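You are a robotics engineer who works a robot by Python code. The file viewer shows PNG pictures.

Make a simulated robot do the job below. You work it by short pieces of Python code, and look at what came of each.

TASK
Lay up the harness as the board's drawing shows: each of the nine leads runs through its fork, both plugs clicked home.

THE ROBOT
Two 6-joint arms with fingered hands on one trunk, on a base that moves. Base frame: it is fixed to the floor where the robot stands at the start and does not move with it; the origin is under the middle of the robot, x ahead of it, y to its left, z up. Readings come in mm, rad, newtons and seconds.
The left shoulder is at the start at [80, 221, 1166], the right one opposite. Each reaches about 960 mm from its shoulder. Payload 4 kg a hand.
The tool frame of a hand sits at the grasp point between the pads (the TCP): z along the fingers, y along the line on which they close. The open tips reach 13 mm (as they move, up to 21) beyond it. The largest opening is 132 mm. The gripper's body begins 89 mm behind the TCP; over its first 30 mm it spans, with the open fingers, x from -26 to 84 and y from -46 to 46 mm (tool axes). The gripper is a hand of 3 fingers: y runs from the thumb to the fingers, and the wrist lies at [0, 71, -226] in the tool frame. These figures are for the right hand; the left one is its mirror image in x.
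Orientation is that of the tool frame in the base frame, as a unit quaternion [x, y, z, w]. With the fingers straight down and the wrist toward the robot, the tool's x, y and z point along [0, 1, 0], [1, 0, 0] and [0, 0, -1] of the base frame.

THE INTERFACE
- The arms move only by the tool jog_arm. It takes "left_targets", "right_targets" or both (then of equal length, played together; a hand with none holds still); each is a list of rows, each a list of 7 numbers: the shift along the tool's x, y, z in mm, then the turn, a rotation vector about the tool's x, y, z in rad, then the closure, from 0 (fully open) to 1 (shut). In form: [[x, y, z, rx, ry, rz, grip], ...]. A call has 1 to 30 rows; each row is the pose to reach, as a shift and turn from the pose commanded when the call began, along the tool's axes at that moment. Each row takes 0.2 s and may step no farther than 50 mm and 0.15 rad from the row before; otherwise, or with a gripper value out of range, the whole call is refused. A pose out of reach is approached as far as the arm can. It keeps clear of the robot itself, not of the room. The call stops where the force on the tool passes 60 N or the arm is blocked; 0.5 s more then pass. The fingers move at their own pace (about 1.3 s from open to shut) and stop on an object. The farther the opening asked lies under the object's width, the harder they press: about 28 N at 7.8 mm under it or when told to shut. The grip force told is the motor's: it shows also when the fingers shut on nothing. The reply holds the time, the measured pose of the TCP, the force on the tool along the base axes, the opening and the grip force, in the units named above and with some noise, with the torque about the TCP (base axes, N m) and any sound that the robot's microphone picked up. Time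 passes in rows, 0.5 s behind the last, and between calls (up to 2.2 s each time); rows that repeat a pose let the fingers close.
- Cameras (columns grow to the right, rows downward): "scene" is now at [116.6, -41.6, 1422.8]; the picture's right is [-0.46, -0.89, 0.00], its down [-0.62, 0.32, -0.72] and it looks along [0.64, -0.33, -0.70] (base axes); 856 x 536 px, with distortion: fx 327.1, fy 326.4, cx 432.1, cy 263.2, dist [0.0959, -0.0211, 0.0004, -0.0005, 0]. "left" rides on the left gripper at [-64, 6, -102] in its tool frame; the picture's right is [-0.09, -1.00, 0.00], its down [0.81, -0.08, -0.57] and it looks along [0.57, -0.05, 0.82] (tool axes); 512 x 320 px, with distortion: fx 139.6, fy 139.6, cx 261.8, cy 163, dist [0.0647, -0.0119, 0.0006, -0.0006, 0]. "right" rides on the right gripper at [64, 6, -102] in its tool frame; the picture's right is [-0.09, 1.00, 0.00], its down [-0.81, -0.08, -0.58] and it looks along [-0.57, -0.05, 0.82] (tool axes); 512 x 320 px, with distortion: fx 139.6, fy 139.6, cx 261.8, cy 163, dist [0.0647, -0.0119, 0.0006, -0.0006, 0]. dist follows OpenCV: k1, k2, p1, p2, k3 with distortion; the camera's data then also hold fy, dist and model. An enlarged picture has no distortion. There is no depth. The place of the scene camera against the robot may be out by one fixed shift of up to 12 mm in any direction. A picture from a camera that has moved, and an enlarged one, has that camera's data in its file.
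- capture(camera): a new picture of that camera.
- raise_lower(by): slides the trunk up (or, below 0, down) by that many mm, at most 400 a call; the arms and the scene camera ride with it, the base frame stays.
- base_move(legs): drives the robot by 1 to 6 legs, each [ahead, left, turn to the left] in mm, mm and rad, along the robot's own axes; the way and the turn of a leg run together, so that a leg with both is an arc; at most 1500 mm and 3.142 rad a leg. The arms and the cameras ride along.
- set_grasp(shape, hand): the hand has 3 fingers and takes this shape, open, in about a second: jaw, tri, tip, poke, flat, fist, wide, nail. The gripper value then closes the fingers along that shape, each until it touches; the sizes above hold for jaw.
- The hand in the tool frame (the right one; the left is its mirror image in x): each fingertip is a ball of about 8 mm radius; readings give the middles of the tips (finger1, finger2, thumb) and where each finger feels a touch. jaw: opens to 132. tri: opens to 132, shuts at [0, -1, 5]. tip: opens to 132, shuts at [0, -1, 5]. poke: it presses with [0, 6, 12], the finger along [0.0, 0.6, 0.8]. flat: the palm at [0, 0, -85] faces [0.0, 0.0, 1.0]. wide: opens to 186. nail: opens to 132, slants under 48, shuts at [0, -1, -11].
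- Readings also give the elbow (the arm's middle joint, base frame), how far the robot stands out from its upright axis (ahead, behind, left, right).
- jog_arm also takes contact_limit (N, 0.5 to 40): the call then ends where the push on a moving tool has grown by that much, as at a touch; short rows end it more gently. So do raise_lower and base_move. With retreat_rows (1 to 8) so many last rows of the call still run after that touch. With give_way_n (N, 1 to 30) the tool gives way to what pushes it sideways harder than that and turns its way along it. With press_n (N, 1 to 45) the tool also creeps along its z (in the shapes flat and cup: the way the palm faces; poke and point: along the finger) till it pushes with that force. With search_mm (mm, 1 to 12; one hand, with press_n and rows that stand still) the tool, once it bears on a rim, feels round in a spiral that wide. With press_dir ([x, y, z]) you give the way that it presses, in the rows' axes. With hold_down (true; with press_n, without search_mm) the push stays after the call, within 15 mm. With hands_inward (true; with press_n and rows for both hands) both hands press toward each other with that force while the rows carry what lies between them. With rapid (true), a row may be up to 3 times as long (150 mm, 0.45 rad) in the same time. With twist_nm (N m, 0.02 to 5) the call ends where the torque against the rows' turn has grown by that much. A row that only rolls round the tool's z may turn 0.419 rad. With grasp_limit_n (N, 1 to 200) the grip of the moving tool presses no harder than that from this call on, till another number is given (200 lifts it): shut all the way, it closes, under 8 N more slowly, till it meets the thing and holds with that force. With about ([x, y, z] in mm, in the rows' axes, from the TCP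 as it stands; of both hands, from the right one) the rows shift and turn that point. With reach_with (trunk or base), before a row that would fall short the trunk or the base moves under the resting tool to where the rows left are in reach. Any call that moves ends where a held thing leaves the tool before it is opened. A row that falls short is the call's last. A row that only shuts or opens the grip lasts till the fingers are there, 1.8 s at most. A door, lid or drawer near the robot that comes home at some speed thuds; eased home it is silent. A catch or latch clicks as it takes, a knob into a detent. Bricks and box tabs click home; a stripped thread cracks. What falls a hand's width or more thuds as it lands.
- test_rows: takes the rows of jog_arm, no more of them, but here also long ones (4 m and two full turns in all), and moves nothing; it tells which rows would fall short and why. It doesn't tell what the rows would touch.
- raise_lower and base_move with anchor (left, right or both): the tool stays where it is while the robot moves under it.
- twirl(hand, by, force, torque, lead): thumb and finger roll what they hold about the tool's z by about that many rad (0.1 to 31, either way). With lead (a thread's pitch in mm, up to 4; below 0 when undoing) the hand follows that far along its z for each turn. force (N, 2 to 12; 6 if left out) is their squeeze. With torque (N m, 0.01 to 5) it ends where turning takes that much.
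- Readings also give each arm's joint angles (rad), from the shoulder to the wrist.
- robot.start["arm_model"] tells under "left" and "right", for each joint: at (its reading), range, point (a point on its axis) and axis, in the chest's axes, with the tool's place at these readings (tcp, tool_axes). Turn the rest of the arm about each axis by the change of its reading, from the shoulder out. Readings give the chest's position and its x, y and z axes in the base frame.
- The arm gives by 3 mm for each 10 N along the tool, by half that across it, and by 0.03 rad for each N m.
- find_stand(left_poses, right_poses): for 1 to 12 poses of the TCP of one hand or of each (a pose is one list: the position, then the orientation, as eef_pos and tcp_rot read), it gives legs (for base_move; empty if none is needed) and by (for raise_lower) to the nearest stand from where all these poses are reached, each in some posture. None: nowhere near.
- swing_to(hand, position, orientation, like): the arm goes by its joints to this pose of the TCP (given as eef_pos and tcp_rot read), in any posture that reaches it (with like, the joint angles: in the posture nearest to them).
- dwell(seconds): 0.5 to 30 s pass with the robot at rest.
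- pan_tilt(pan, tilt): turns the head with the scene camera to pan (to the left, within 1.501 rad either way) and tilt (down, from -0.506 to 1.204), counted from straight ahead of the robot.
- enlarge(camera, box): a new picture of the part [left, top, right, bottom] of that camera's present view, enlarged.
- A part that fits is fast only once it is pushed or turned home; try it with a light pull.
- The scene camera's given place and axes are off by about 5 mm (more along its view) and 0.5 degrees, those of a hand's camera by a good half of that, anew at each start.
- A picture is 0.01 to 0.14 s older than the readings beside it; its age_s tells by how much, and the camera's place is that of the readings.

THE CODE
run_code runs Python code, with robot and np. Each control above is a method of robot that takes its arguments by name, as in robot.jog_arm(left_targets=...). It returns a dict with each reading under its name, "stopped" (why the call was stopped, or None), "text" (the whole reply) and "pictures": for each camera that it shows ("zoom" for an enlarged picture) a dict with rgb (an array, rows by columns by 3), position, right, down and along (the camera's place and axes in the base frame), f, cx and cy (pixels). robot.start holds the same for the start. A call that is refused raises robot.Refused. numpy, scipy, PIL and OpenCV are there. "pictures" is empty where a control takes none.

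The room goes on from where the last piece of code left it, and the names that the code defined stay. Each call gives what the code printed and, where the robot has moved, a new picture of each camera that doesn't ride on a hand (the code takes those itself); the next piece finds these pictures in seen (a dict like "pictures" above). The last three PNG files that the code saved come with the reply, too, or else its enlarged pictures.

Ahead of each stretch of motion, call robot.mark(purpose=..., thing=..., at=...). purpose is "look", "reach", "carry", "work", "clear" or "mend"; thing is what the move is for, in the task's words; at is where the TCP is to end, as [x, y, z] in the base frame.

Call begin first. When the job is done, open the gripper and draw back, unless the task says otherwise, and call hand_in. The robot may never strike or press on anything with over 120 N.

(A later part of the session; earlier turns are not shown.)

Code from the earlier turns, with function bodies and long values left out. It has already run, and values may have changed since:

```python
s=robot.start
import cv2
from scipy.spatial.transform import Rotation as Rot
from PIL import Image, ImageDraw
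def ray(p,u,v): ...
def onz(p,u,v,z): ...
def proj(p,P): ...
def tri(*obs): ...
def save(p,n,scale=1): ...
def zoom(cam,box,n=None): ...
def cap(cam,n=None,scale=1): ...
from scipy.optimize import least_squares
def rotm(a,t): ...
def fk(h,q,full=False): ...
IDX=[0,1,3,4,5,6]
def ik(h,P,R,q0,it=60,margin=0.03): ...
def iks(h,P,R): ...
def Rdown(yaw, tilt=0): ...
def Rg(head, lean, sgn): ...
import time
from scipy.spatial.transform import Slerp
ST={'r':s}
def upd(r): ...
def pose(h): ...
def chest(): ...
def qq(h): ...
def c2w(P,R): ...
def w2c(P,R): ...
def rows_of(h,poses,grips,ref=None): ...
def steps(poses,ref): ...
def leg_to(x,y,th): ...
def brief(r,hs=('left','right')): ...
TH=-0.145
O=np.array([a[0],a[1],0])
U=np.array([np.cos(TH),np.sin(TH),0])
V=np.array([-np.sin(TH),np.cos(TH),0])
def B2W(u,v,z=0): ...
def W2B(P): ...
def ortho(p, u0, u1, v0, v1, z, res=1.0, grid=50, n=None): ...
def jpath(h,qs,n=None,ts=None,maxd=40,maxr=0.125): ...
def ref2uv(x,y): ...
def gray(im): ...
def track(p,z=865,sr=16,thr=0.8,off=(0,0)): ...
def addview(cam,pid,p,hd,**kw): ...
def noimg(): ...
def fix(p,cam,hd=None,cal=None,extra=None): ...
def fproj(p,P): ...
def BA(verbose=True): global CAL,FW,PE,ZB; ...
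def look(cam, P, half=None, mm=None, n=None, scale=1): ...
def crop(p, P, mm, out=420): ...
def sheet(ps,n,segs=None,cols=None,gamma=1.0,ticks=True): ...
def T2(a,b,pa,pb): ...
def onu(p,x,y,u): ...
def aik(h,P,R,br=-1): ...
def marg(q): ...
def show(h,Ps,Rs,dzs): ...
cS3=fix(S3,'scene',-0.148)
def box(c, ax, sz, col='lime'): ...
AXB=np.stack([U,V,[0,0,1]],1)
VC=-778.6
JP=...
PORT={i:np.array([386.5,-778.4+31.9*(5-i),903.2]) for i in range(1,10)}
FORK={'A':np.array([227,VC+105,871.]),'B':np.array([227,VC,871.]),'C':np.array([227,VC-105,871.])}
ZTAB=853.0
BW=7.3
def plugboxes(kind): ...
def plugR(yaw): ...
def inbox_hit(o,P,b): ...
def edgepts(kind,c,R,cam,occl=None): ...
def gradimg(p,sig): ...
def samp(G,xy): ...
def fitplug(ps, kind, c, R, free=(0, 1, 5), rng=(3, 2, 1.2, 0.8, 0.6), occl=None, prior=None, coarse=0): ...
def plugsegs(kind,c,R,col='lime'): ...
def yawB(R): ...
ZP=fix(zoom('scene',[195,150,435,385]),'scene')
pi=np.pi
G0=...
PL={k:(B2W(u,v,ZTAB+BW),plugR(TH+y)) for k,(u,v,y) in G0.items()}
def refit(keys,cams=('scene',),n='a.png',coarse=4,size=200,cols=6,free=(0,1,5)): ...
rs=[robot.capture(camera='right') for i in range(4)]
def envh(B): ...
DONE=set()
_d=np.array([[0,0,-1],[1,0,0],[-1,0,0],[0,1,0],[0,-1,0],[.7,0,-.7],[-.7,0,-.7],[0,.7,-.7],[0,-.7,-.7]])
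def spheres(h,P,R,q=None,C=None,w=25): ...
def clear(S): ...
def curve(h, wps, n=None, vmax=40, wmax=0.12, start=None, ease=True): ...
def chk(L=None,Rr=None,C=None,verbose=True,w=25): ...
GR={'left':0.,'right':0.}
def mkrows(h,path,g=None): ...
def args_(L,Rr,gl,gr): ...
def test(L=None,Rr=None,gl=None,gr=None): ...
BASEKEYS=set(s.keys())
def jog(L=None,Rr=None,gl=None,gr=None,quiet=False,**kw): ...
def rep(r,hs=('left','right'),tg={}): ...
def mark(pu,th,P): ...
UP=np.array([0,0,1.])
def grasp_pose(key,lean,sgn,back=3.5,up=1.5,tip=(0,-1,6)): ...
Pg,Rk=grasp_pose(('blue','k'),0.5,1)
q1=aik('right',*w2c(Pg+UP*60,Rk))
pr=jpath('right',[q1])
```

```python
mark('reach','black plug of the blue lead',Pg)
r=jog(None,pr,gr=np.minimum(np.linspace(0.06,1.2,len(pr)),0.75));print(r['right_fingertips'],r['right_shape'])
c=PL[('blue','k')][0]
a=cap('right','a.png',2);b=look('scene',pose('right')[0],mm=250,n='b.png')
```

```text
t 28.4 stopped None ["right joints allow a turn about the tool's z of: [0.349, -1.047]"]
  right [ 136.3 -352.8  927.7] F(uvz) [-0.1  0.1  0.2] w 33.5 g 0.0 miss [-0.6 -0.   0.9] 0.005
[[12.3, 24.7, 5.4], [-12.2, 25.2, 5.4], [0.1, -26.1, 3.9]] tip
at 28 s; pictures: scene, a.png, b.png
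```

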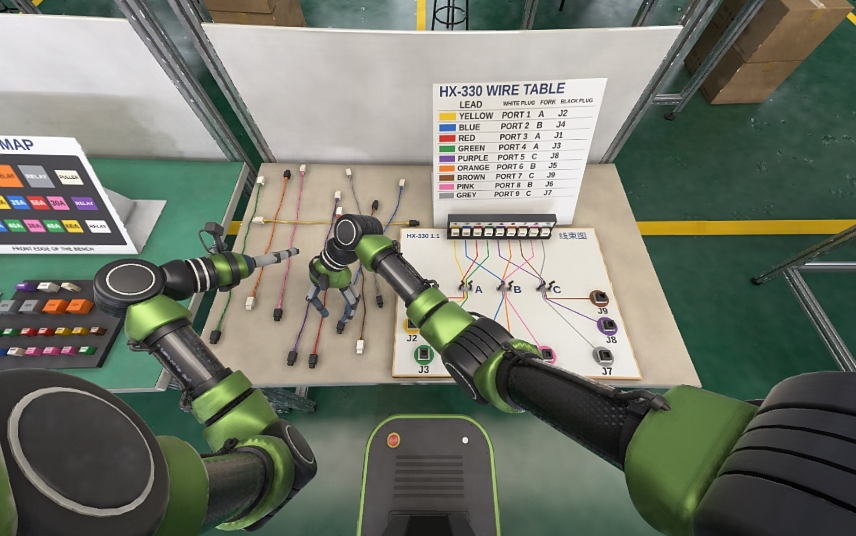

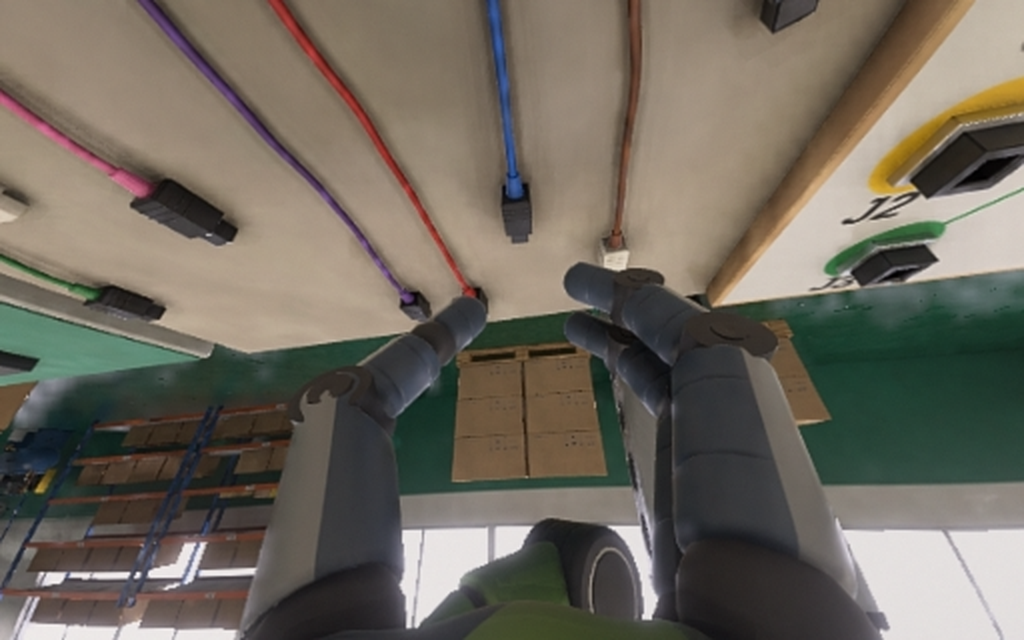

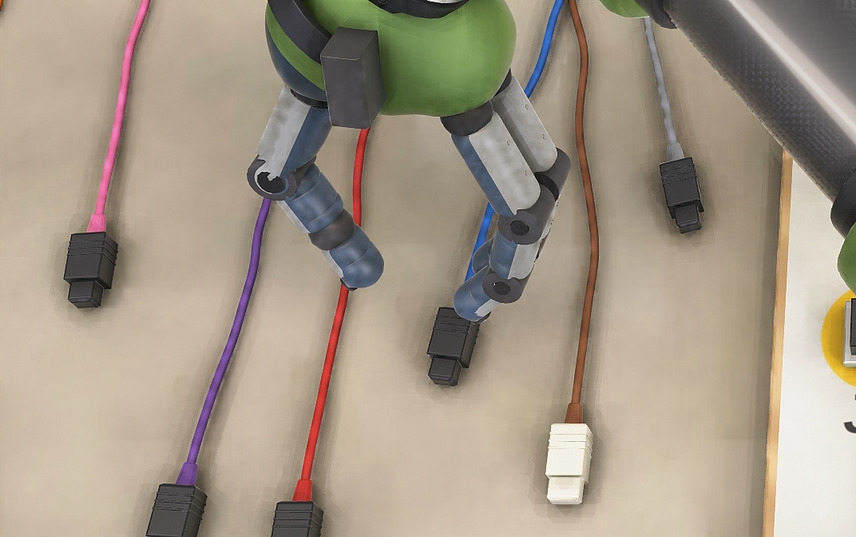

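```python
def tool_view(p,h,x=0,y0=-70,y1=70,z0=-80,z1=25,res=0.2):
    P0,R0_=pose(h);ys=np.arange(y0,y1,res);zs=np.arange(z0,z1,res);YY,ZZ=np.meshgrid(ys,zs)
    P=P0+np.stack([np.full_like(YY,x),YY,ZZ],-1).reshape(-1,3)@R0_.T;xy=fproj(p,P).reshape(*YY.shape,2)
    I=Image.fromarray(cv2.remap(p['rgb'],xy[...,0].astype(np.float32),xy[...,1].astype(np.float32),cv2.INTER_CUBIC));d=ImageDraw.Draw(I,'RGBA')
    for y in range(y0,y1,10): d.line([((y-y0)/res,0),((y-y0)/res,I.height)],fill=(255,255,0,70));d.text(((y-y0)/res+1,0),str(y),fill='red')
    for z in range(z0,z1,10): d.line([(0,(z-z0)/res),(I.width,(z-z0)/res)],fill=(255,255,0,70));d.text((0,(z-z0)/res),str(z),fill='red')
    for t in ST['r'][h+'_fingertips']:
        if abs(t[0]-x)<2: cx,cy=(t[1]-y0)/res,(t[2]-z0)/res;d.ellipse([cx-8/res,cy-8/res,cx+8/res,cy+8/res],outline='lime')
    return I
P0,R0_=pose('right');zr=look('right',P0+R0_@[0,0,-20],mm=260);zs_=look('scene',P0+R0_@[0,0,-25],mm=200)
ims=[tool_view(zr,'right',0),tool_view(zr,'right',12),tool_view(zs_,'right',0),tool_view(zs_,'right',-12)]
Sx=Image.new('RGB',(1400,1050))
for i,I in enumerate(ims):Sx.paste(I,(700*(i%2),525*(i//2)))
Sx.save('a.png')
```

```text
at 28 s; pictures: a.png
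```

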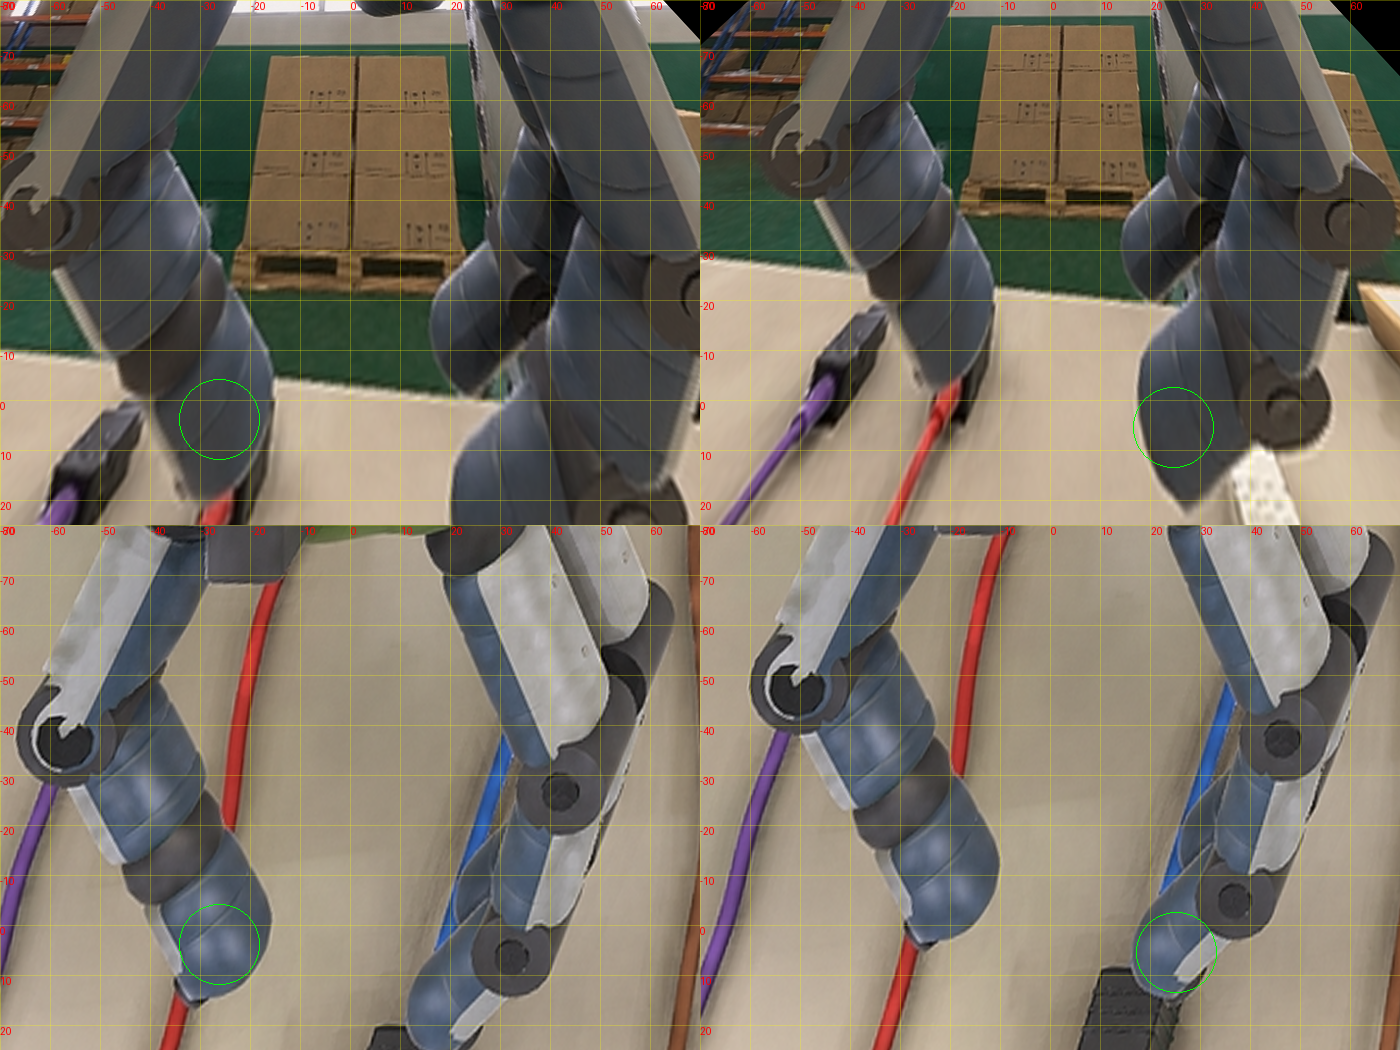

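```python
def pinch(h,lean,camtop,a=-5.5,hh=3.3,psi=0.413):
    # tool pose in the plug's frame (x nose, z top): thumb and the lower finger oppose across the body
    sx=1 if h=='right' else -1
    sgn=-sx if camtop else sx
    R=Rg(0,lean,sgn);fx=-12. if R[2,0]>0 else 12.      # the lower finger
    T=np.array([0,-14.4,3.9]);F=np.array([fx,13.0,5.4])
    R=R@rotm([0,0,1],np.sign(fx)*psi)
    d=R@(F-T);d/=np.linalg.norm(d);t=np.array([0,np.sign(d[1]),0.]);ax=np.cross(d,t)
    R=Rot.from_rotvec(ax*(0.413/0.413)).as_matrix()@R if abs(psi-0.413)<1e-6 else R
    mid=T+(F-T)*(9.4+BW-1)/(17.4+2*BW-2)
    return np.array([a,0,hh])-R@mid,R,fx
def hand_for(c,Rp,G): return c+Rp@G[0],Rp@G[1]
def plug_of(h,G):
    P,R=pose(h);Rp=R@G[1].T;return P-Rp@G[0],Rp
for h,ln,ct in(('right',0.8,False),('left',1.0,True)):
    G=pinch(h,ln,ct);print(h,G[2],[ (G[0]+G[1]@np.array(t)).round(1) for t in([0,-14.4,3.9],[G[2],13,5.4],[-G[2],11,5.4],[64*(1 if h=='right' else -1),6,-102],[0,71,-226])])
def Rsock(w):   # black plug nose down, its top face toward the horizontal direction w
    x=-UP;return np.stack([x,np.cross(w,x),w],1)
RPORT=plugR(TH)
def port_pose(i,gap=0): return B2W(*PORT[i])-U*(11+gap),RPORT
def sock_pose(k,w,gap=0): return B2W(*JP[k])+UP*(11+gap),Rsock(w)
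def stand(u,v,z): return B2W(u,v,z)+U*3,AXB
def mq(h,PR,C):
    q=aik(h,C[1].T@(PR[0]-C[0]),C[1].T@PR[1]);return q
def fm(h,PR,C):
    q=mq(h,PR,C);return '%.2f'%marg(q)+(' '+str(q[IDX].round(1).tolist()) if q is not None else '')
GK=pinch('right',0.8,False);GW=pinch('left',1.0,True)
for z in(1280,1330,1380,1465):
    C=stand(-264,-578,z);print(z)
    print('  pick k',fm('right',hand_for(*PL['blue','k'],GK),C));print('  pick w',fm('left',hand_for(*PL['blue','w'],GW),C))
    print('  port',fm('left',hand_for(*port_pose(2),GW),C))
    for n,w in(('front',-U),('right',-V),('left',V)): print('  J4',n,fm('right',hand_for(*sock_pose('J4',w),GK),C),fm('right',hand_for(*sock_pose('J4',w),GK),stand(-420,-578,z)))
```

```text
right 12.0 [array([ -5.5, -15.7,   3.3]), array([-5.5, 14.3,  3.3]), array([ 9.7,  2.8, 18.1]), array([-118.1,   23.3,   42.4]), array([-149.2,   50.9,  190.6])]
left 12.0 [array([ -5.5, -15.7,   3.3]), array([-5.5, 14.3,  3.3]), array([ 6.4,  2.8, 20.8]), array([-58.1, -28. , 116.5]), array([-183.5,   50.9,  158.3])]
1280
  pick k -0.14 [-0.7, 0.6, 1.2, 0.7, -1.6, -3.1]
  pick w 0.63 [-0.1, 0.7, 0.9, 0.7, -1.1, 0.7]
  port 0.80 [-0.6, 0.3, 1.8, 0.1, -1.2, 1.5]
  J4 front -0.11 [-0.8, -0.9, 2.7, -0.3, -0.6, 2.7] 0.10 [-0.2, -0.4, 2.5, 0.4, -1.0, 1.9]
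  J4 right -0.56 [0.3, -0.1, 2.2, 1.7, -2.6, 1.2] -0.47 [0.2, 0.2, 1.8, 1.5, -2.5, 1.1]
  J4 left -0.07 [-1.0, -0.0, 2.1, -1.4, -2.1, -2.8] 0.20 [-0.7, 0.2, 1.8, -1.2, -1.8, -2.8]
1330
  pick k -0.05 [-0.7, 0.6, 1.1, 0.7, -1.5, 3.1]
  pick w 0.44 [-0.1, 0.7, 0.7, 0.7, -1.0, 0.6]
  port 0.89 [-0.6, 0.3, 1.7, 0.2, -1.1, 1.5]
  J4 front 0.03 [-0.8, -0.9, 2.5, -0.4, -0.5, 2.8] 0.22 [-0.2, -0.4, 2.3, 0.5, -0.8, 1.8]
  J4 right -0.56 [0.3, -0.2, 2.1, 1.4, -2.6, 0.9] -0.45 [0.2, 0.2, 1.7, 1.3, -2.5, 0.8]
  J4 left -0.03 [-1.0, -0.1, 2.0, -1.3, -2.0, -2.6] 0.25 [-0.7, 0.2, 1.7, -1.2, -1.8, -2.7]
1380
  pick k 0.05 [-0.7, 0.6, 0.9, 0.7, -1.4, 2.9]
  pick w 0.04 [-0.1, 0.9, 0.3, 0.9, -0.8, 0.3]
  port 0.79 [-0.6, 0.2, 1.6, 0.2, -0.9, 1.4]
  J4 front 0.10 [-0.8, -0.9, 2.4, -0.5, -0.4, 2.9] 0.36 [-0.2, -0.5, 2.2, 0.6, -0.7, 1.7]
  J4 right -0.52 [0.3, -0.2, 2.0, 1.2, -2.5, 0.6] -0.41 [0.2, 0.2, 1.6, 1.2, -2.4, 0.6]
  J4 left 0.01 [-1.0, -0.1, 1.9, -1.2, -2.0, -2.5] 0.30 [-0.7, 0.2, 1.6, -1.2, -1.7, -2.5]
1465
  pick k -9.00
  pick w -9.00
  port 0.54 [-0.6, 0.2, 1.3, 0.2, -0.7, 1.4]
  J4 front 0.06 [-0.8, -0.8, 2.1, -1.0, -0.2, -2.9] 0.36 [-0.2, -0.5, 2.0, 0.8, -0.5, 1.4]
  J4 right -0.40 [0.3, -0.2, 1.8, 0.9, -2.4, 0.3] -0.29 [0.2, 0.2, 1.3, 1.0, -2.3, 0.3]
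  J4 left 0.10 [-1.0, -0.1, 1.7, -1.1, -1.9, -2.2] 0.39 [-0.7, 0.2, 1.3, -1.2, -1.6, -2.3]
at 28 s; pictures: none, as the robot has not moved
```

```python
def mmap(h,G,Rp,dzs,xs,ys,br=-1):
    for dz in dzs:
        print('dz',dz,' y=',ys)
        for x in xs:
            print('  x%4d'%x,' '.join(('%5.2f'%m if m>0 else '    .') for m in[marg(aik(h,*hand_for(np.array([x,y,dz]),Rp,G),br)) for y in ys]))
ys=list(range(-700,401,100))
for ct in(False,True):
    print('camtop',ct);mmap('right',pinch('right',0.85,ct),plugR(pi),(-450,-530,-600),(250,320,400,480,560),ys)
```

```text
camtop False
dz -450  y= [-700, -600, -500, -400, -300, -200, -100, 0, 100, 200, 300, 400]
  x 250     .     .     .     .     .     .     .     .     .     .     .     .
  x 320     .     .     .     .     .     .     .     .     .     .     .     .
  x 400     .     .     .     .     .     .     .     .  0.04  0.03     .     .
  x 480     .     .     .     .     .     .     .  0.06  0.21     .     .     .
  x 560     .     .     .     .     .     .  0.08  0.16     .     .     .     .
dz -530  y= [-700, -600, -500, -400, -300, -200, -100, 0, 100, 200, 300, 400]
  x 250     .     .     .     .     .     .     .  0.10     .     .     .     .
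  x 320     .     .     .     .     .     .     .  0.14  0.07  0.03  0.11     .
  x 400     .     .     .     .     .     .  0.00  0.16  0.21  0.22     .     .
  x 480     .     .     .     .     .     .  0.09  0.24  0.20     .     .     .
  x 560     .     .     .     .     .     .     .     .     .     .     .     .
dz -600  y= [-700, -600, -500, -400, -300, -200, -100, 0, 100, 200, 300, 400]
  x 250     .     .     .     .     .     .  0.14  0.25  0.11  0.06  0.15     .
  x 320     .     .     .     .     .     .  0.13  0.29  0.22  0.20     .     .
  x 400     .     .  0.10     .     .  0.04  0.16  0.32  0.38     .     .     .
  x 480     .     .     .     .  0.17  0.19  0.30  0.02     .     .     .     .
  x 560     .     .     .     .     .     .     .     .     .     .     .     .
camtop True
dz -450  y= [-700, -600, -500, -400, -300, -200, -100, 0, 100, 200, 300, 400]
  x 250     .     .     .     .     .     .     .     .     .     .     .     .
  x 320     .     .     .     .     .     .     .     .     .     .     .     .
  x 400  0.07  0.02  0.06     .     .     .     .     .     .     .     .     .
  x 480     .  0.23  0.16     .     .     .     .     .     .     .     .     .
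  x 560     .     .     .  0.17  0.02     .     .     .     .     .     .     .
dz -530  y= [-700, -600, -500, -400, -300, -200, -100, 0, 100, 200, 300, 400]
  x 250     .     .  0.02  0.09     .     .     .     .     .     .     .     .
  x 320  0.05  0.04  0.11  0.07     .     .     .     .     .     .     .     .
  x 400     .  0.20  0.23  0.09     .     .     .     .     .     .     .     .
  x 480     .     .  0.35  0.17  0.03     .     .     .     .     .     .     .
  x 560     .     .     .     .     .     .     .     .     .     .     .     .
dz -600  y= [-700, -600, -500, -400, -300, -200, -100, 0, 100, 200, 300, 400]
  x 250  0.07  0.07  0.16  0.24  0.05     .     .     .     .  0.02     .     .
  x 320  0.03  0.20  0.26  0.22  0.06     .     .     .     .     .     .     .
  x 400     .  0.14  0.39  0.25  0.10     .     .     .     .     .     .     .
  x 480     .     .     .  0.25  0.25  0.17  0.01     .     .     .     .     .
  x 560     .     .     .     .     .     .     .     .     .     .     .     .
at 28 s; pictures: none, as the robot has not moved
```

```python
G=pinch('right',0.85,False)
print('pick, branch B');mmap('right',G,plugR(pi),(-450,-530),(250,320,400,480),ys,1)
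X_=np.array([1.,0,0]);Y_=np.array([0,1.,0])
print('J front, branch B');mmap('right',G,Rsock(-X_),(-410,-490),(400,480,560,640),ys,1)
print('J front, branch A');mmap('right',G,Rsock(-X_),(-410,-490),(400,480,560,640),ys,-1)
G2=(np.array([-3,0,9.]),Rg(0,0.1,1))
print('opt2 pick A');mmap('right',G2,plugR(pi),(-450,),(250,320,400,480),ys)
print('opt2 J front A');mmap('right',G2,Rsock(-X_),(-410,-490),(480,560,640),ys)
```

```text
pick, branch B
dz -450  y= [-700, -600, -500, -400, -300, -200, -100, 0, 100, 200, 300, 400]
  x 250     .     .     .     .     .     .     .  0.01  0.17  0.33  0.45  0.23
  x 320     .     .     .     .     .     .     .     .  0.15  0.32  0.47     .
  x 400     .     .     .     .     .     .     .     .  0.16  0.35     .     .
  x 480     .     .     .     .     .     .     .  0.06  0.24     .     .     .
dz -530  y= [-700, -600, -500, -400, -300, -200, -100, 0, 100, 200, 300, 400]
  x 250     .     .     .     .     .     .     .  0.17  0.33  0.48  0.47     .
  x 320     .     .     .     .     .     .     .  0.14  0.31  0.48  0.27     .
  x 400     .     .     .     .     .     .  0.00  0.16  0.33  0.40     .     .
  x 480     .     .     .     .     .     .  0.09  0.24  0.20     .     .     .
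J front, branch B
dz -410  y= [-700, -600, -500, -400, -300, -200, -100, 0, 100, 200, 300, 400]
  x 400     .     .  0.03  0.16  0.12  0.04     .     .  0.19  0.30  0.40  0.51
  x 480  0.10  0.12  0.19  0.33  0.25  0.18  0.10     .     .  0.15  0.28  0.44
  x 560  0.25  0.26  0.33  0.46  0.43  0.36  0.17     .     .  0.00  0.17  0.42
  x 640  0.41  0.40  0.46  0.56  0.61  0.44  0.22     .     .     .  0.08     .
dz -490  y= [-700, -600, -500, -400, -300, -200, -100, 0, 100, 200, 300, 400]
  x 400  0.05  0.05  0.11  0.25  0.33  0.26  0.04  0.06  0.29  0.40  0.50  0.54
  x 480  0.20  0.21  0.28  0.43  0.45  0.38  0.20     .  0.05  0.24  0.40  0.44
  x 560  0.36  0.35  0.43  0.57  0.62  0.55  0.27     .     .  0.08  0.31     .
  x 640     .  0.50  0.56  0.68  0.68  0.53  0.32  0.05     .     .  0.27     .
J front, branch A
dz -410  y= [-700, -600, -500, -400, -300, -200, -100, 0, 100, 200, 300, 400]
  x 400     .     .  0.03  0.16  0.12  0.04  0.06  0.18  0.15  0.04     .     .
  x 480  0.10  0.12  0.19  0.33  0.25  0.18  0.20  0.31  0.36  0.19  0.03     .
  x 560  0.25  0.26  0.33  0.46  0.43  0.36  0.38  0.48  0.52  0.32  0.13     .
  x 640  0.41  0.40  0.46  0.56  0.65  0.58  0.60  0.69  0.66  0.45  0.22     .
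dz -490  y= [-700, -600, -500, -400, -300, -200, -100, 0, 100, 200, 300, 400]
  x 400  0.05  0.05  0.11  0.25  0.33  0.26  0.28  0.24  0.00     .     .  0.22
  x 480  0.20  0.21  0.28  0.43  0.45  0.38  0.40  0.50  0.26  0.05     .  0.21
  x 560  0.36  0.35  0.43  0.57  0.62  0.55  0.57  0.54  0.49  0.22     .     .
  x 640     .  0.50  0.56  0.68  0.83  0.77  0.66  0.55  0.47  0.38  0.00     .
opt2 pick A
dz -450  y= [-700, -600, -500, -400, -300, -200, -100, 0, 100, 200, 300, 400]
  x 250     .     .     .     .     .     .  0.06  0.16  0.33  0.23  0.18  0.17
  x 320     .     .     .     .     .     .  0.04  0.21  0.34  0.35  0.30  0.30
  x 400     .     .     .     .     .     .  0.02  0.18  0.32  0.46  0.44  0.46
  x 480     .     .     .     .     .     .  0.04  0.18  0.33  0.49  0.59     .
opt2 J front A
dz -410  y= [-700, -600, -500, -400, -300, -200, -100, 0, 100, 200, 300, 400]
  x 480  0.06  0.10  0.18  0.33  0.54  0.46  0.26     .  0.17  0.15     .  0.15
  x 560  0.16  0.25  0.35  0.52  0.68  0.60  0.37  0.07  0.04  0.14     .  0.13
  x 640     .  0.38  0.49  0.65  0.85  0.71  0.42  0.17  0.00     .  0.09     .
dz -490  y= [-700, -600, -500, -400, -300, -200, -100, 0, 100, 200, 300, 400]
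  x 480     .  0.13  0.20  0.35  0.60  0.65  0.28     .  0.13  0.15  0.31     .
  x 560     .  0.28  0.37  0.53  0.78  0.74  0.35  0.02     .  0.12  0.29     .
  x 640     .     .  0.51  0.67  0.89  0.70  0.40  0.13     .  0.06     .     .
at 28 s; pictures: none, as the robot has not moved
```

```python
def grip3(h,lean=0.1,psi=0.175,a=-3.6,hh=3.9,camtop=False):
    sx=1 if h=='right' else -1;sgn=-sx if camtop else sx
    R=Rg(0,lean,sgn);fx=12. if R[0,0]>0 else -12.     # the front finger
    R=R@rotm([0,0,1],np.sign(fx)*psi)
    T=np.array([0,-15.7,3.9]);F=np.array([fx,13.0,5.4]);t=R@T;f=R@F
    ymid=(t[1]*(8+BW)+f[1]*(9.4+BW))/(17.4+2*BW)
    return np.array([a-t[0],-ymid,hh-t[2]]),R,fx
GK=grip3('right');print([(GK[0]+GK[1]@np.array(t)).round(1) for t in([0,-15.7,3.9],[-12,13,5.4],[12,13,5.4])])
Pg,Rk=hand_for(*PL['blue','k'],GK);print(W2B(Pg))
p1=curve('right',[(Pg+UP*25,Rk),(Pg+UP*5,Rk)],vmax=15);chk(None,p1)
r=jog(None,p1)
pk=[look('right',PL['blue','k'][0],mm=110),look('scene',PL['blue','k'][0],mm=110)]
c2,R2,e=fitplug(pk[:1],'k',*PL['blue','k']);print('hand cam says',W2B(c2),yawB(R2),e,'was',W2B(PL['blue','k'][0]),yawB(PL['blue','k'][1]))
sheet([crop(p,PL['blue','k'][0],75,500) for p in pk],'a.png',plugsegs('k',*PL['blue','k']),gamma=0.7)
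```

```text
[array([ -3.6, -15.8,   3.9]), array([ 3.3, 14.5,  3.1]), array([-20.2,  10.3,   0.7])]
[ 136.94 -350.86  867.81]
right 6 rows; joint margin 0.53@0 jump 0.07 clear tips -9@5 fingers 27 body 76 cam 82 arm 189 q_end [-0.83  0.35  0.    1.24  0.61 -1.18  2.25]
arm-arm 75@0
t 30.2 stopped None ["right joints allow a turn about the tool's z of: [0.524, -1.745]"]
  right [ 136.5 -351.1  871.4] F(uvz) [-0.8  0.1 -0.5] w 33.5 g 0.1 miss [-0.5 -0.3 -1.4] 0.006
hand cam says [ 130.32 -349.4   860.3 ] 3.030997048780266 0.13230424908186578 was [ 130.23 -350.5   860.3 ] 3.0318104162710275
at 30 s; pictures: scene, a.png
```

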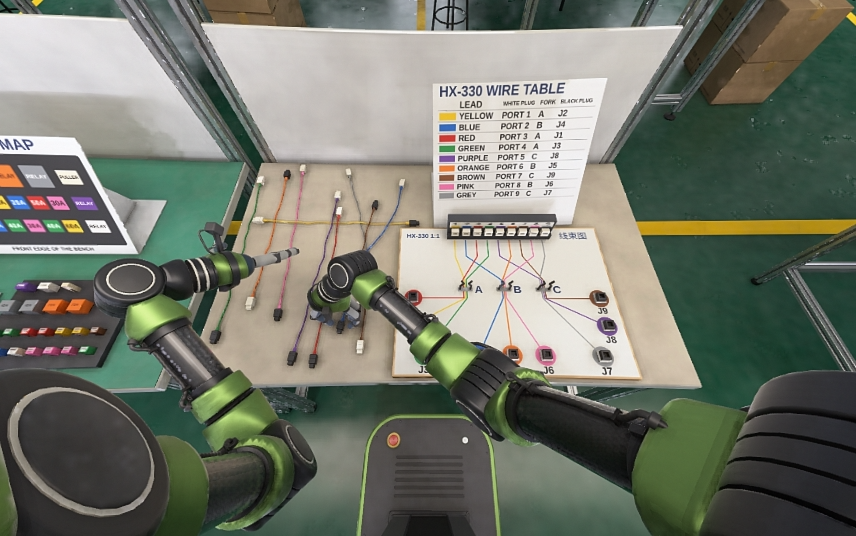

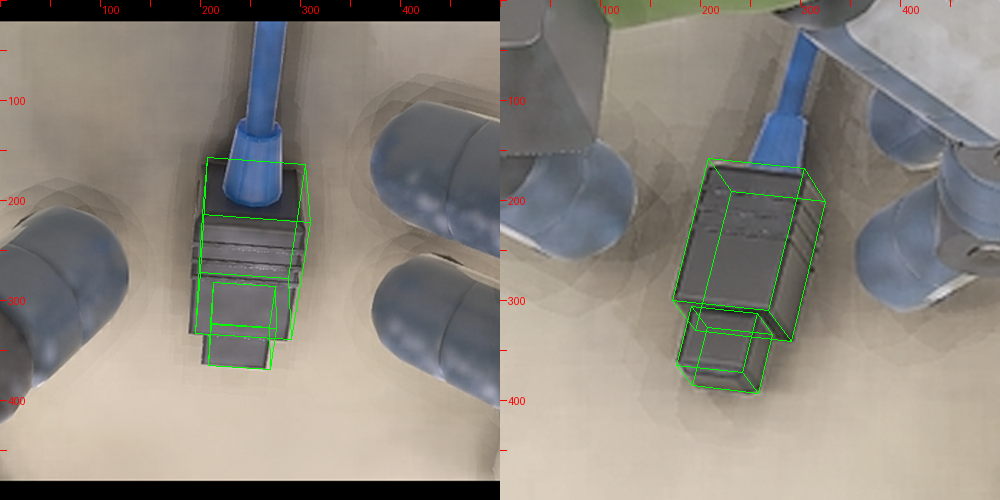

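```python
P,R=pose('right')
path=[(P+V*0.5-UP*0.8*i,R) for i in range(1,12)]
r=jog(None,path,contact_limit=1.5);print(r['text'])
```

```text
t 32.6 stopped stopped in row 10 (right hand): the force on the tool changed by as much as was asked; the commanded pose now lies on the row's line, as far along as the tool got ["right joints allow a turn about the tool's z of: [0.524, -1.571]", "stopped in row 10 (right hand): the force on the tool changed by as much as was asked; the commanded pose now lies on the row's line, as far along as the tool got"]
  right [ 137.4 -351.6  866.5] F(uvz) [ 0.5 -0.  -0.5] w 33.4 g 0.0 miss [ 1.  -1.   3.9] 0.002
t: 32.6
left_eef_pos: [637.2, -142.1, 1041.6]
left_tcp_rot: [0.067, 0.919, -0.031, 0.387]
left_contact_force: [-0.4, -0.4, 0.4]
left_ft_torque: [0.04, -0.01, 0.01]
left_grip_width: 132.0
left_grasp_force: 0.3
left_shape: tip
left_fingertips: [[-11.9, 74.4, 5.6], [12.1, 74.8, 4.4], [0.6, -75.3, 4.4]]
left_joint angles: [0.735, -0.052, 0.0, 2.063, 1.063, -1.82, 0.925]
left_elbow: [213.2, -228.3, 1091.0]
right_eef_pos: [514.0, -278.8, 866.5]
right_tcp_rot: [0.998, -0.042, -0.052, -0.011]
right_contact_force: [0.5, -0.1, -0.5]
right_ft_torque: [-0.01, -0.03, -0.01]
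right_grip_width: 33.4
right_grasp_force: 0.0
right_shape: tip
right_fingertips: [[12.3, 24.7, 5.4], [-12.2, 25.2, 5.4], [0.1, -26.1, 3.9]]
right_joint angles: [-0.829, 0.356, 0.0, 1.216, 0.613, -1.162, 2.244]
right_elbow: [266.0, -571.2, 1131.3]
right joints allow a turn about the tool's z of: [0.524, -1.571]
trunk travel left (down, up): [-718.0, 122.0]
robot x, y, heading: [84.1, -445.0, -0.148]
stands out: [523.0, 290.0, 520.0, 320.0]
chest position: [91.4, -444.1, 1465.3]
chest axes: [[0.989, -0.1476, -0.0018], [0.1476, 0.989, -0.0014], [0.002, 0.0011, 1.0]]
head pan, tilt: [0.0, 1.051]
stopped in row 10 (right hand): the force on the tool changed by as much as was asked; the commanded pose now lies on the row's line, as far along as the tool got
at 33 s; pictures: scene
```

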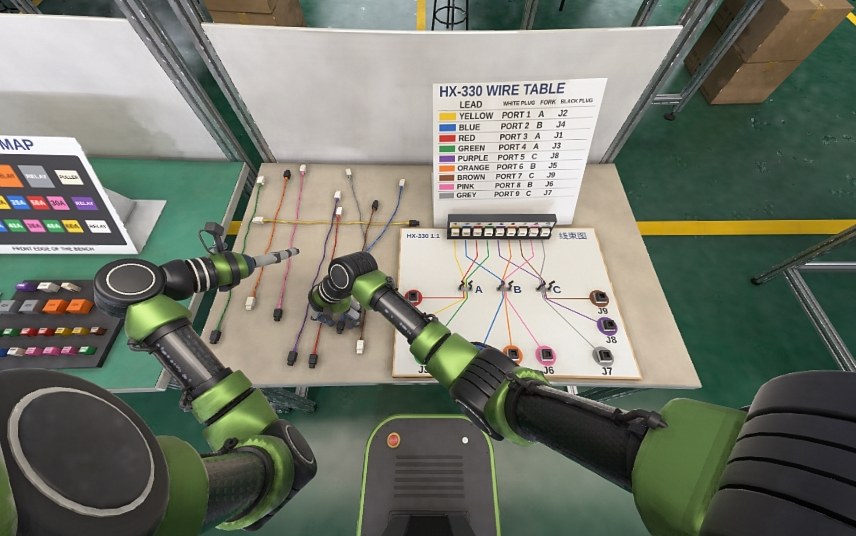

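```python
P,R=pose('right')
r=jog(None,[(P+UP*0.6,R)]*3,gr=[0.85,0.95,0.95]);print([l for l in r['text'].split('\n') if l.startswith('right') and ('finger' in l or 'touch' in l)])
def tipsW(h,shrink=0):
    P,R=pose(h);return [(P+R@np.array(t),r_) for t,r_ in zip(ST['r'][h+'_fingertips'],(9,9,10.5))]
def fingerocc(h):
    P,R=pose(h);o=[]
    for t,r_,d in zip(ST['r'][h+'_fingertips'],(9,9,10.5),([0,14,-17],[0,14,-17],[0,-9,-19])):
        for k in(0,.4,.8,1.2,1.7,2.2): o.append((P+R@(np.array(t)+k*np.array(d)),r_+k))
    return o
HOLD={}
def inhand(h,key,guess=None,cams=None,n='a.png',free=range(6),rng=(2.5,1.8,1.2,0.8,0.6),store=True,extra=[]):
    c,Rp=guess or plug_of(h,HOLD[h]);ps=[look(cm,c,mm=90) for cm in(cams or(h,'scene'))]
    c2,R2,e=fitplug(ps,key[1],c,Rp,free=free,rng=rng,occl=fingerocc(h))
    P,R=pose(h);G=(R2.T@(P-c2),R2.T@R)
    print('in hand',key,W2B(c2).round(1),'d(plug axes)',(Rp.T@(c2-c)).round(1),'rot',Rot.from_matrix(Rp.T@R2).as_rotvec().round(3).tolist(),'err %.2f'%e,'tips',[(R2.T@(t-c2)).round(1).tolist() for t,_ in tipsW(h)])
    if store: HOLD[h]=G
    if n: sheet([crop(p,c2+R2[:,0]*3,70,450) for p in ps],n,plugsegs(key[1],c2,R2)+extra,gamma=0.7)
    return c2,R2,ps
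c,Rp,_=inhand('right',('blue','k'),PL['blue','k'])
```

```text
t 34.1 stopped None ['left_mean force: [-0.02, -0.13, 0.29]', 'right_mean force: [-0.08, -0.21, 0.13]', 'right_touch: [[12.7, 6.7, 6.6], [-11.0, 8.2, 4.3], [-0.7, -5.0, 2.7]]', "right joints allow a turn about the tool's z of: [0.524, -1.571]"]
  right [ 136.6 -351.4  867.2] F(uvz) [-0.5 -0.8 -0.7] w 12.7 g 20.8 miss [-0.8  0.2  0.1] 0.0
['right_fingertips: [[11.8, 12.0, 4.2], [-12.0, 12.5, 5.1], [0.6, -11.0, 1.7]]', 'right_touch: [[12.7, 6.7, 6.6], [-11.0, 8.2, 4.3], [-0.7, -5.0, 2.7]]']
in hand ('blue', 'k') [ 130.7 -351.7  858.4] d(plug axes) [-0.6  1.2 -1.9] rot [-0.213, 0.056, 0.03] err 0.12 tips [[-18.9, 8.7, 4.0], [4.4, 11.9, 7.7], [-5.1, -13.0, 4.3]]
at 34 s; pictures: scene, a.png
```

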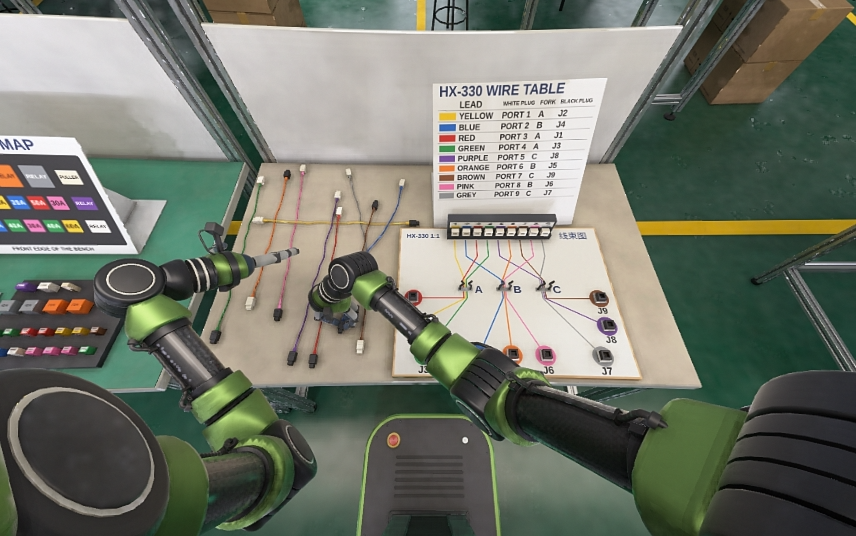

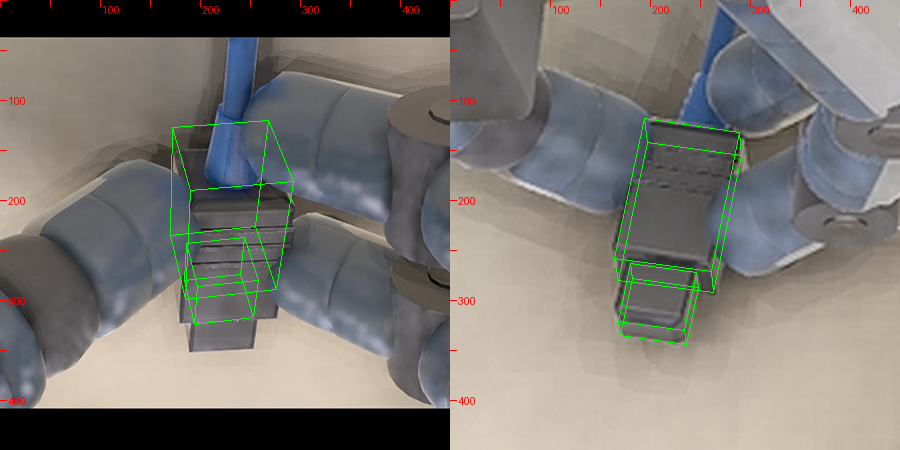

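```python
RNG=np.random.default_rng(0)
def searchplug(ps,kind,c,R,occl,sd=(2,2,2,.12,.2,.12),iters=7,N=1500):
    c=np.array(c,float);mu=np.zeros(6);Cv=np.diag(np.array(sd,float)**2);Pi=np.linalg.inv(Cv)
    for it in range(iters):
        X=RNG.multivariate_normal(mu,Cv,N);Rs=R@Rot.from_rotvec(X[:,3:]).as_matrix();cs=c+X[:,:3]@R.T;sc_=np.zeros(N)
        for p in ps:
            k=p['f']/((c-p['position'])@p['along']);sg=max(0.8,k*(0.8 if it<2 else 0.5 if it<4 else 0.3));gx,gy=gradimg(p,sg)
            P,E=edgepts(kind,c+R@mu[:3],R@Rot.from_rotvec(mu[3:]).as_matrix(),p['position'],occl)
            if len(P)<5: continue
            W=cs[:,None]+np.einsum('nij,mj->nmi',Rs,P);a=fproj(p,W.reshape(-1,3)).reshape(N,-1,2)
            b=fproj(p,(W+np.einsum('nij,mj->nmi',Rs,E)).reshape(-1,3)).reshape(N,-1,2);t=b-a;t/=np.linalg.norm(t,axis=2)[...,None]
            Gx,Gy=samp(gx,a),samp(gy,a);gn=np.linalg.norm(Gx*-t[...,1:2]+Gy*t[...,0:1],axis=2);gt=np.linalg.norm(Gx*t[...,0:1]+Gy*t[...,1:2],axis=2)
            sc_+=np.sqrt(np.clip((gn-gt)*sg,0,0.6)).sum(1)/100
        sc_-=0.002*np.einsum('ni,ij,nj->n',X,Pi,X)
        el=X[np.argsort(-sc_)[:N//25]];mu=el[:N//50].mean(0);Cv=np.cov(el.T)*1.5+np.diag([.01]*3+[5e-5]*3)
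    return c+R@mu[:3],R@Rot.from_rotvec(mu[3:]).as_matrix(),sc_.max()
def inhand(h,key,guess=None,cams=None,n='a.png',store=True,extra=[],sd=(2,2,2,.12,.2,.12),tries=3,size=450):
    c,Rp=guess or plug_of(h,HOLD[h]);ps=[look(cm,c,mm=90) for cm in(cams or(h,'scene'))];oc=fingerocc(h)
    c1,R1,sc_=max([searchplug(ps,key[1],c,Rp,oc,sd) for i in range(tries)],key=lambda a:a[2])
    c2,R2,e=fitplug(ps,key[1],c1,R1,free=range(6),rng=(0.7,0.5),occl=oc)
    P,R=pose(h);G=(R2.T@(P-c2),R2.T@R)
    print('in hand',key,W2B(c2).round(1),'d(plug axes)',(Rp.T@(c2-c)).round(1),'rot',Rot.from_matrix(Rp.T@R2).as_rotvec().round(3).tolist(),'score %.2f err %.2f'%(sc_,e),'tips',[(R2.T@(t-c2)).round(1).tolist() for t,_ in tipsW(h)])
    if store: HOLD[h]=G
    if n: sheet([crop(p,c2+R2[:,0]*3,70,size) for p in ps],n,plugsegs(key[1],c2,R2)+extra,gamma=0.7)
    return c2,R2,ps
t0=time.time();c,Rp,_=inhand('right',('blue','k'),PL['blue','k']);print(time.time()-t0)
```

```text
in hand ('blue', 'k') [ 129.3 -352.9  860.5] d(plug axes) [0.6 2.4 0.2] rot [-0.085, -0.151, -0.002] score 0.83 err 0.15 tips [[-19.8, 7.3, 4.8], [3.6, 11.9, 3.2], [-4.8, -13.6, 4.8]]
8.94516634941101
at 34 s; pictures: a.png
```

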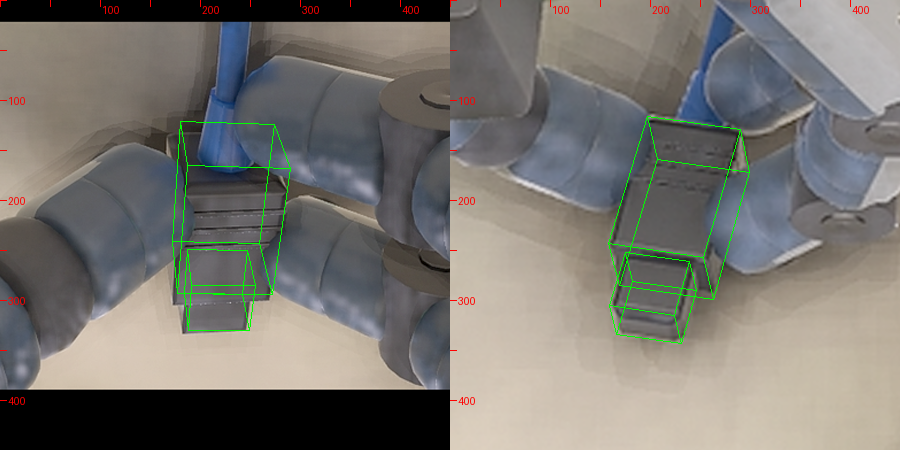

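```python
def Rb(lean,yaw=0,h='right'): return Rg(TH+yaw,lean,-1 if h=='right' else 1)
P,R=pose('right')
pr=curve('right',[(P+UP*35,R),(B2W(185,-430,980),Rb(0.45)),(B2W(260,-620,1020),Rb(1.1))],vmax=28,wmax=0.1)
GW=pinch('left',1.0,True,a=-5.5,hh=2.6)
Pw_,Rw_=hand_for(*PL['blue','w'],GW);print(W2B(Pw_))
pl=curve('left',[(B2W(400,-260,1070),Rb(0.9,0,'left')),(B2W(540,-440,1085),Rw_)],n=len(pr))
chk(pl,pr)
C=stand(-264,-578,1320)
print(fm('right',pr[-1],C),fm('left',(pl[-1][0]-UP*145,pl[-1][1]),C),fm('left',(Pw_,Rw_),C))
test(pl,pr);noimg()
```

```text
[ 605.77 -488.07  870.22]
left 15 rows; joint margin 0.23@0 jump 0.06 clear tips 166@0 fingers 189 body 218 cam 267 arm 205 q_end [-0.02  0.5   0.    1.41  0.65 -1.33  0.81]
right 15 rows; joint margin 0.48@14 jump 0.18 clear tips 0@0 fingers 36 body 84 cam 90 arm 196 q_end [-0.43 -0.32  0.    2.07  0.55 -0.63  1.31]
arm-arm 91@1
0.16 [-0.4, -0.2, 2.4, 0.4, -1.1, 1.6] 0.69 [-0.0, 0.5, 1.4, 0.7, -1.3, 0.8] 0.49 [-0.1, 0.7, 0.8, 0.7, -1.0, 0.6]
test: every row is in reach
at 34 s; pictures: scene, z.png
```

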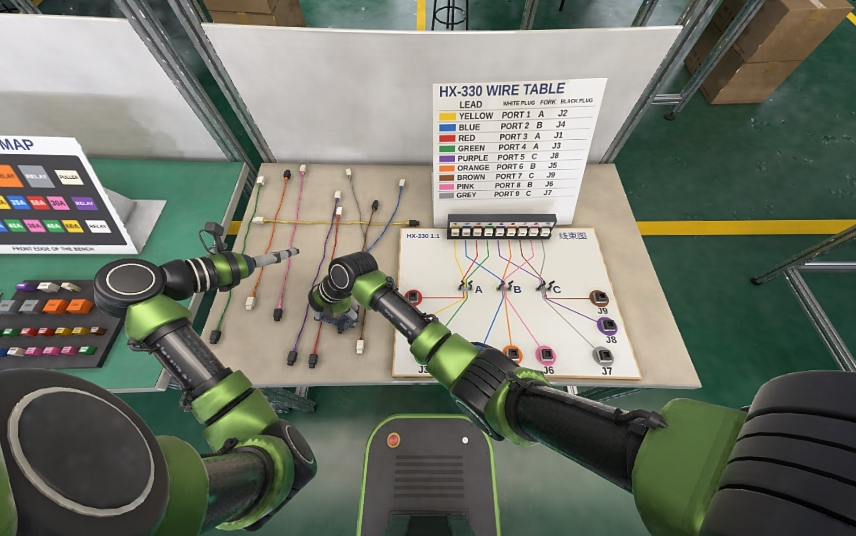

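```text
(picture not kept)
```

```python
pr=curve('right',[(P+UP*35,R),(B2W(190,-430,975),Rb(0.4)),(B2W(275,-620,1010),Rb(0.9))],vmax=28,wmax=0.1)
pl=curve('left',[(B2W(400,-260,1070),Rb(0.9,0,'left')),(B2W(560,-460,1085),Rw_)],n=len(pr))
if chk(pl,pr):
    mark('reach','white plug of the blue lead',Pw_)
    r=jog(pl,pr,gl=np.minimum(np.linspace(0.08,1.0,len(pl)),0.77))
    if not r['stopped']:
        r=upd(robot.raise_lower(by=-145,anchor='right'));rep(r)
print(r['left_fingertips'],r['right_fingertips'])
c,Rp,_=inhand('right',('blue','k'),n='b.png')
look('scene',B2W(420,-500,900),mm=700,n='a.png');
```

```text
left 14 rows; joint margin 0.23@0 jump 0.07 clear tips 166@0 fingers 190 body 218 cam 268 arm 203 q_end [-0.05  0.56  0.    1.31  0.64 -1.27  0.82]
right 14 rows; joint margin 0.50@12 jump 0.13 clear tips 1@0 fingers 36 body 85 cam 91 arm 196 q_end [-0.37 -0.21  0.    2.06  0.51 -0.89  1.48]
arm-arm 91@1
t 38.6 stopped None ['right_touch: [[11.6, 6.4, 7.0], [-11.0, 8.5, 3.7], [-1.7, -5.0, 3.9]]', "left joints allow a turn about the tool's z of: [4.189, -1.745]", "right joints allow a turn about the tool's z of: [0.698, -5.061]"]
  left [ 557.6 -461.4 1085.6] F(uvz) [-0.3 -0.  -0.1] w 29.4 g 0.0 miss [-2.4 -1.4  0.6] 0.006
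  right [ 277.8 -619.3 1009. ] F(uvz) [-1.   0.7 -0.5] w 10.9 g 16.5 miss [ 2.8  0.7 -1. ] 0.008
t 41.3 stopped None ['right_touch: [[11.3, 5.7, 9.4], [-12.1, 9.1, 3.9], [-1.1, -5.8, 3.8]]']
  left [ 557.8 -460.8  941.3] F(uvz) [-0.  -0.6  0.7] w 29.4 g 0.1
  right [ 277.5 -619.8 1010.8] F(uvz) [-0.7 -0.1  0. ] w 10.9 g 15.3
[[-11.5, 22.3, 4.8], [12.0, 22.5, 5.1], [0.0, -24.0, 4.1]] [[11.6, 9.2, 2.9], [-12.1, 13.8, 6.9], [0.6, -11.0, 1.7]]
in hand ('blue', 'k') [ 281.3 -621.3 1002.1] d(plug axes) [-2.2  0.2 -0.8] rot [0.152, -0.277, -0.166] score 0.65 err 0.08 tips [[-15.1, 3.0, 10.5], [3.5, 14.0, -1.0], [1.5, -12.8, 7.8]]
at 43 s; pictures: scene, b.png, a.png
```

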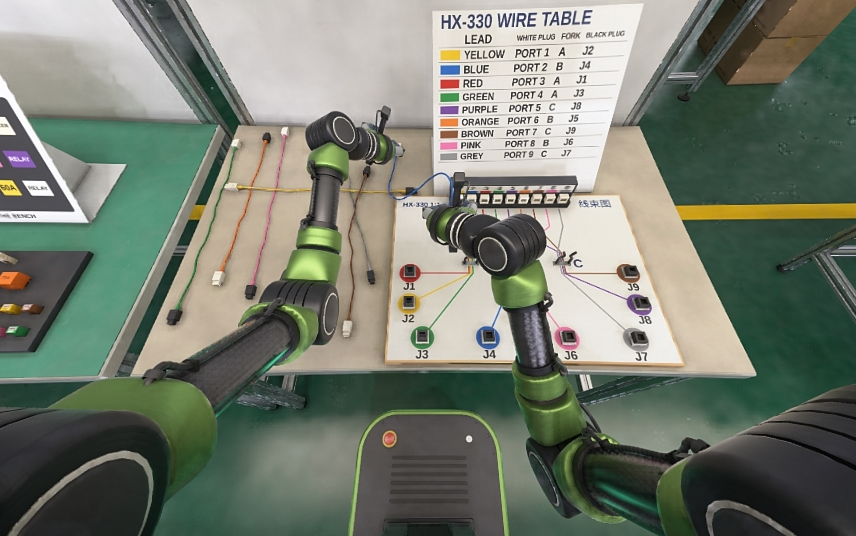

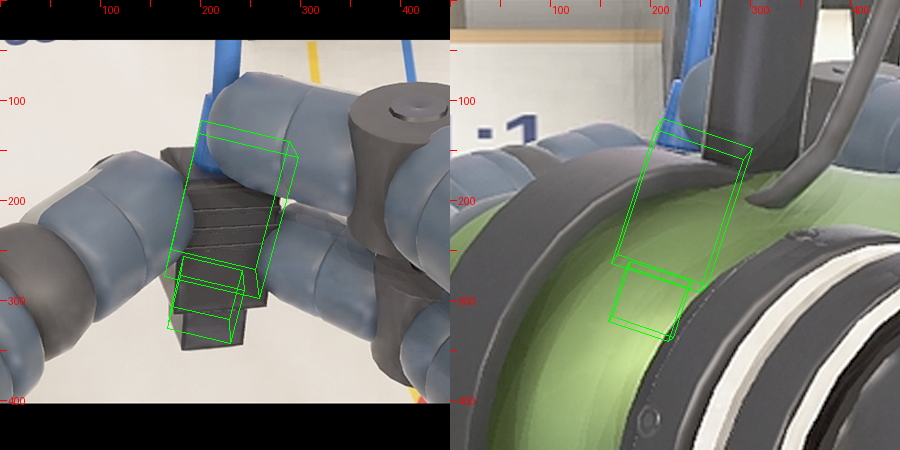

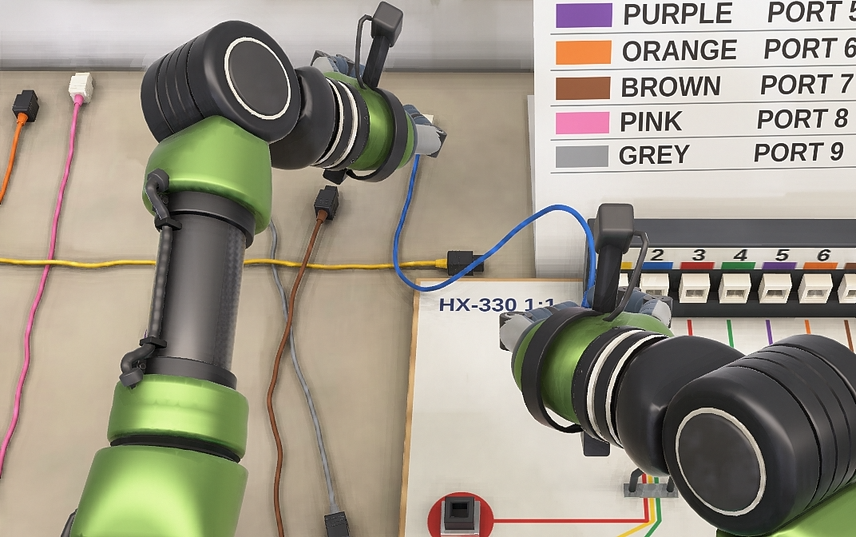

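```python
c=pose('right')[0]+pose('right')[1]@[0,0,8]
pk=[crop(look('right',c,mm=90),c,60,600),crop(look('left',c,mm=90),c,60,600)]
sheet(pk,'b.png',gamma=0.5)
refit([('blue','w')],cams=('left',),size=450,coarse=6)
```

```text
('blue', 'w') [ 613.01 -487.03  860.3 ] -0.118 moved [ 0.8 -1.   0. ] err 0.16
at 43 s; pictures: b.png, a.png
```

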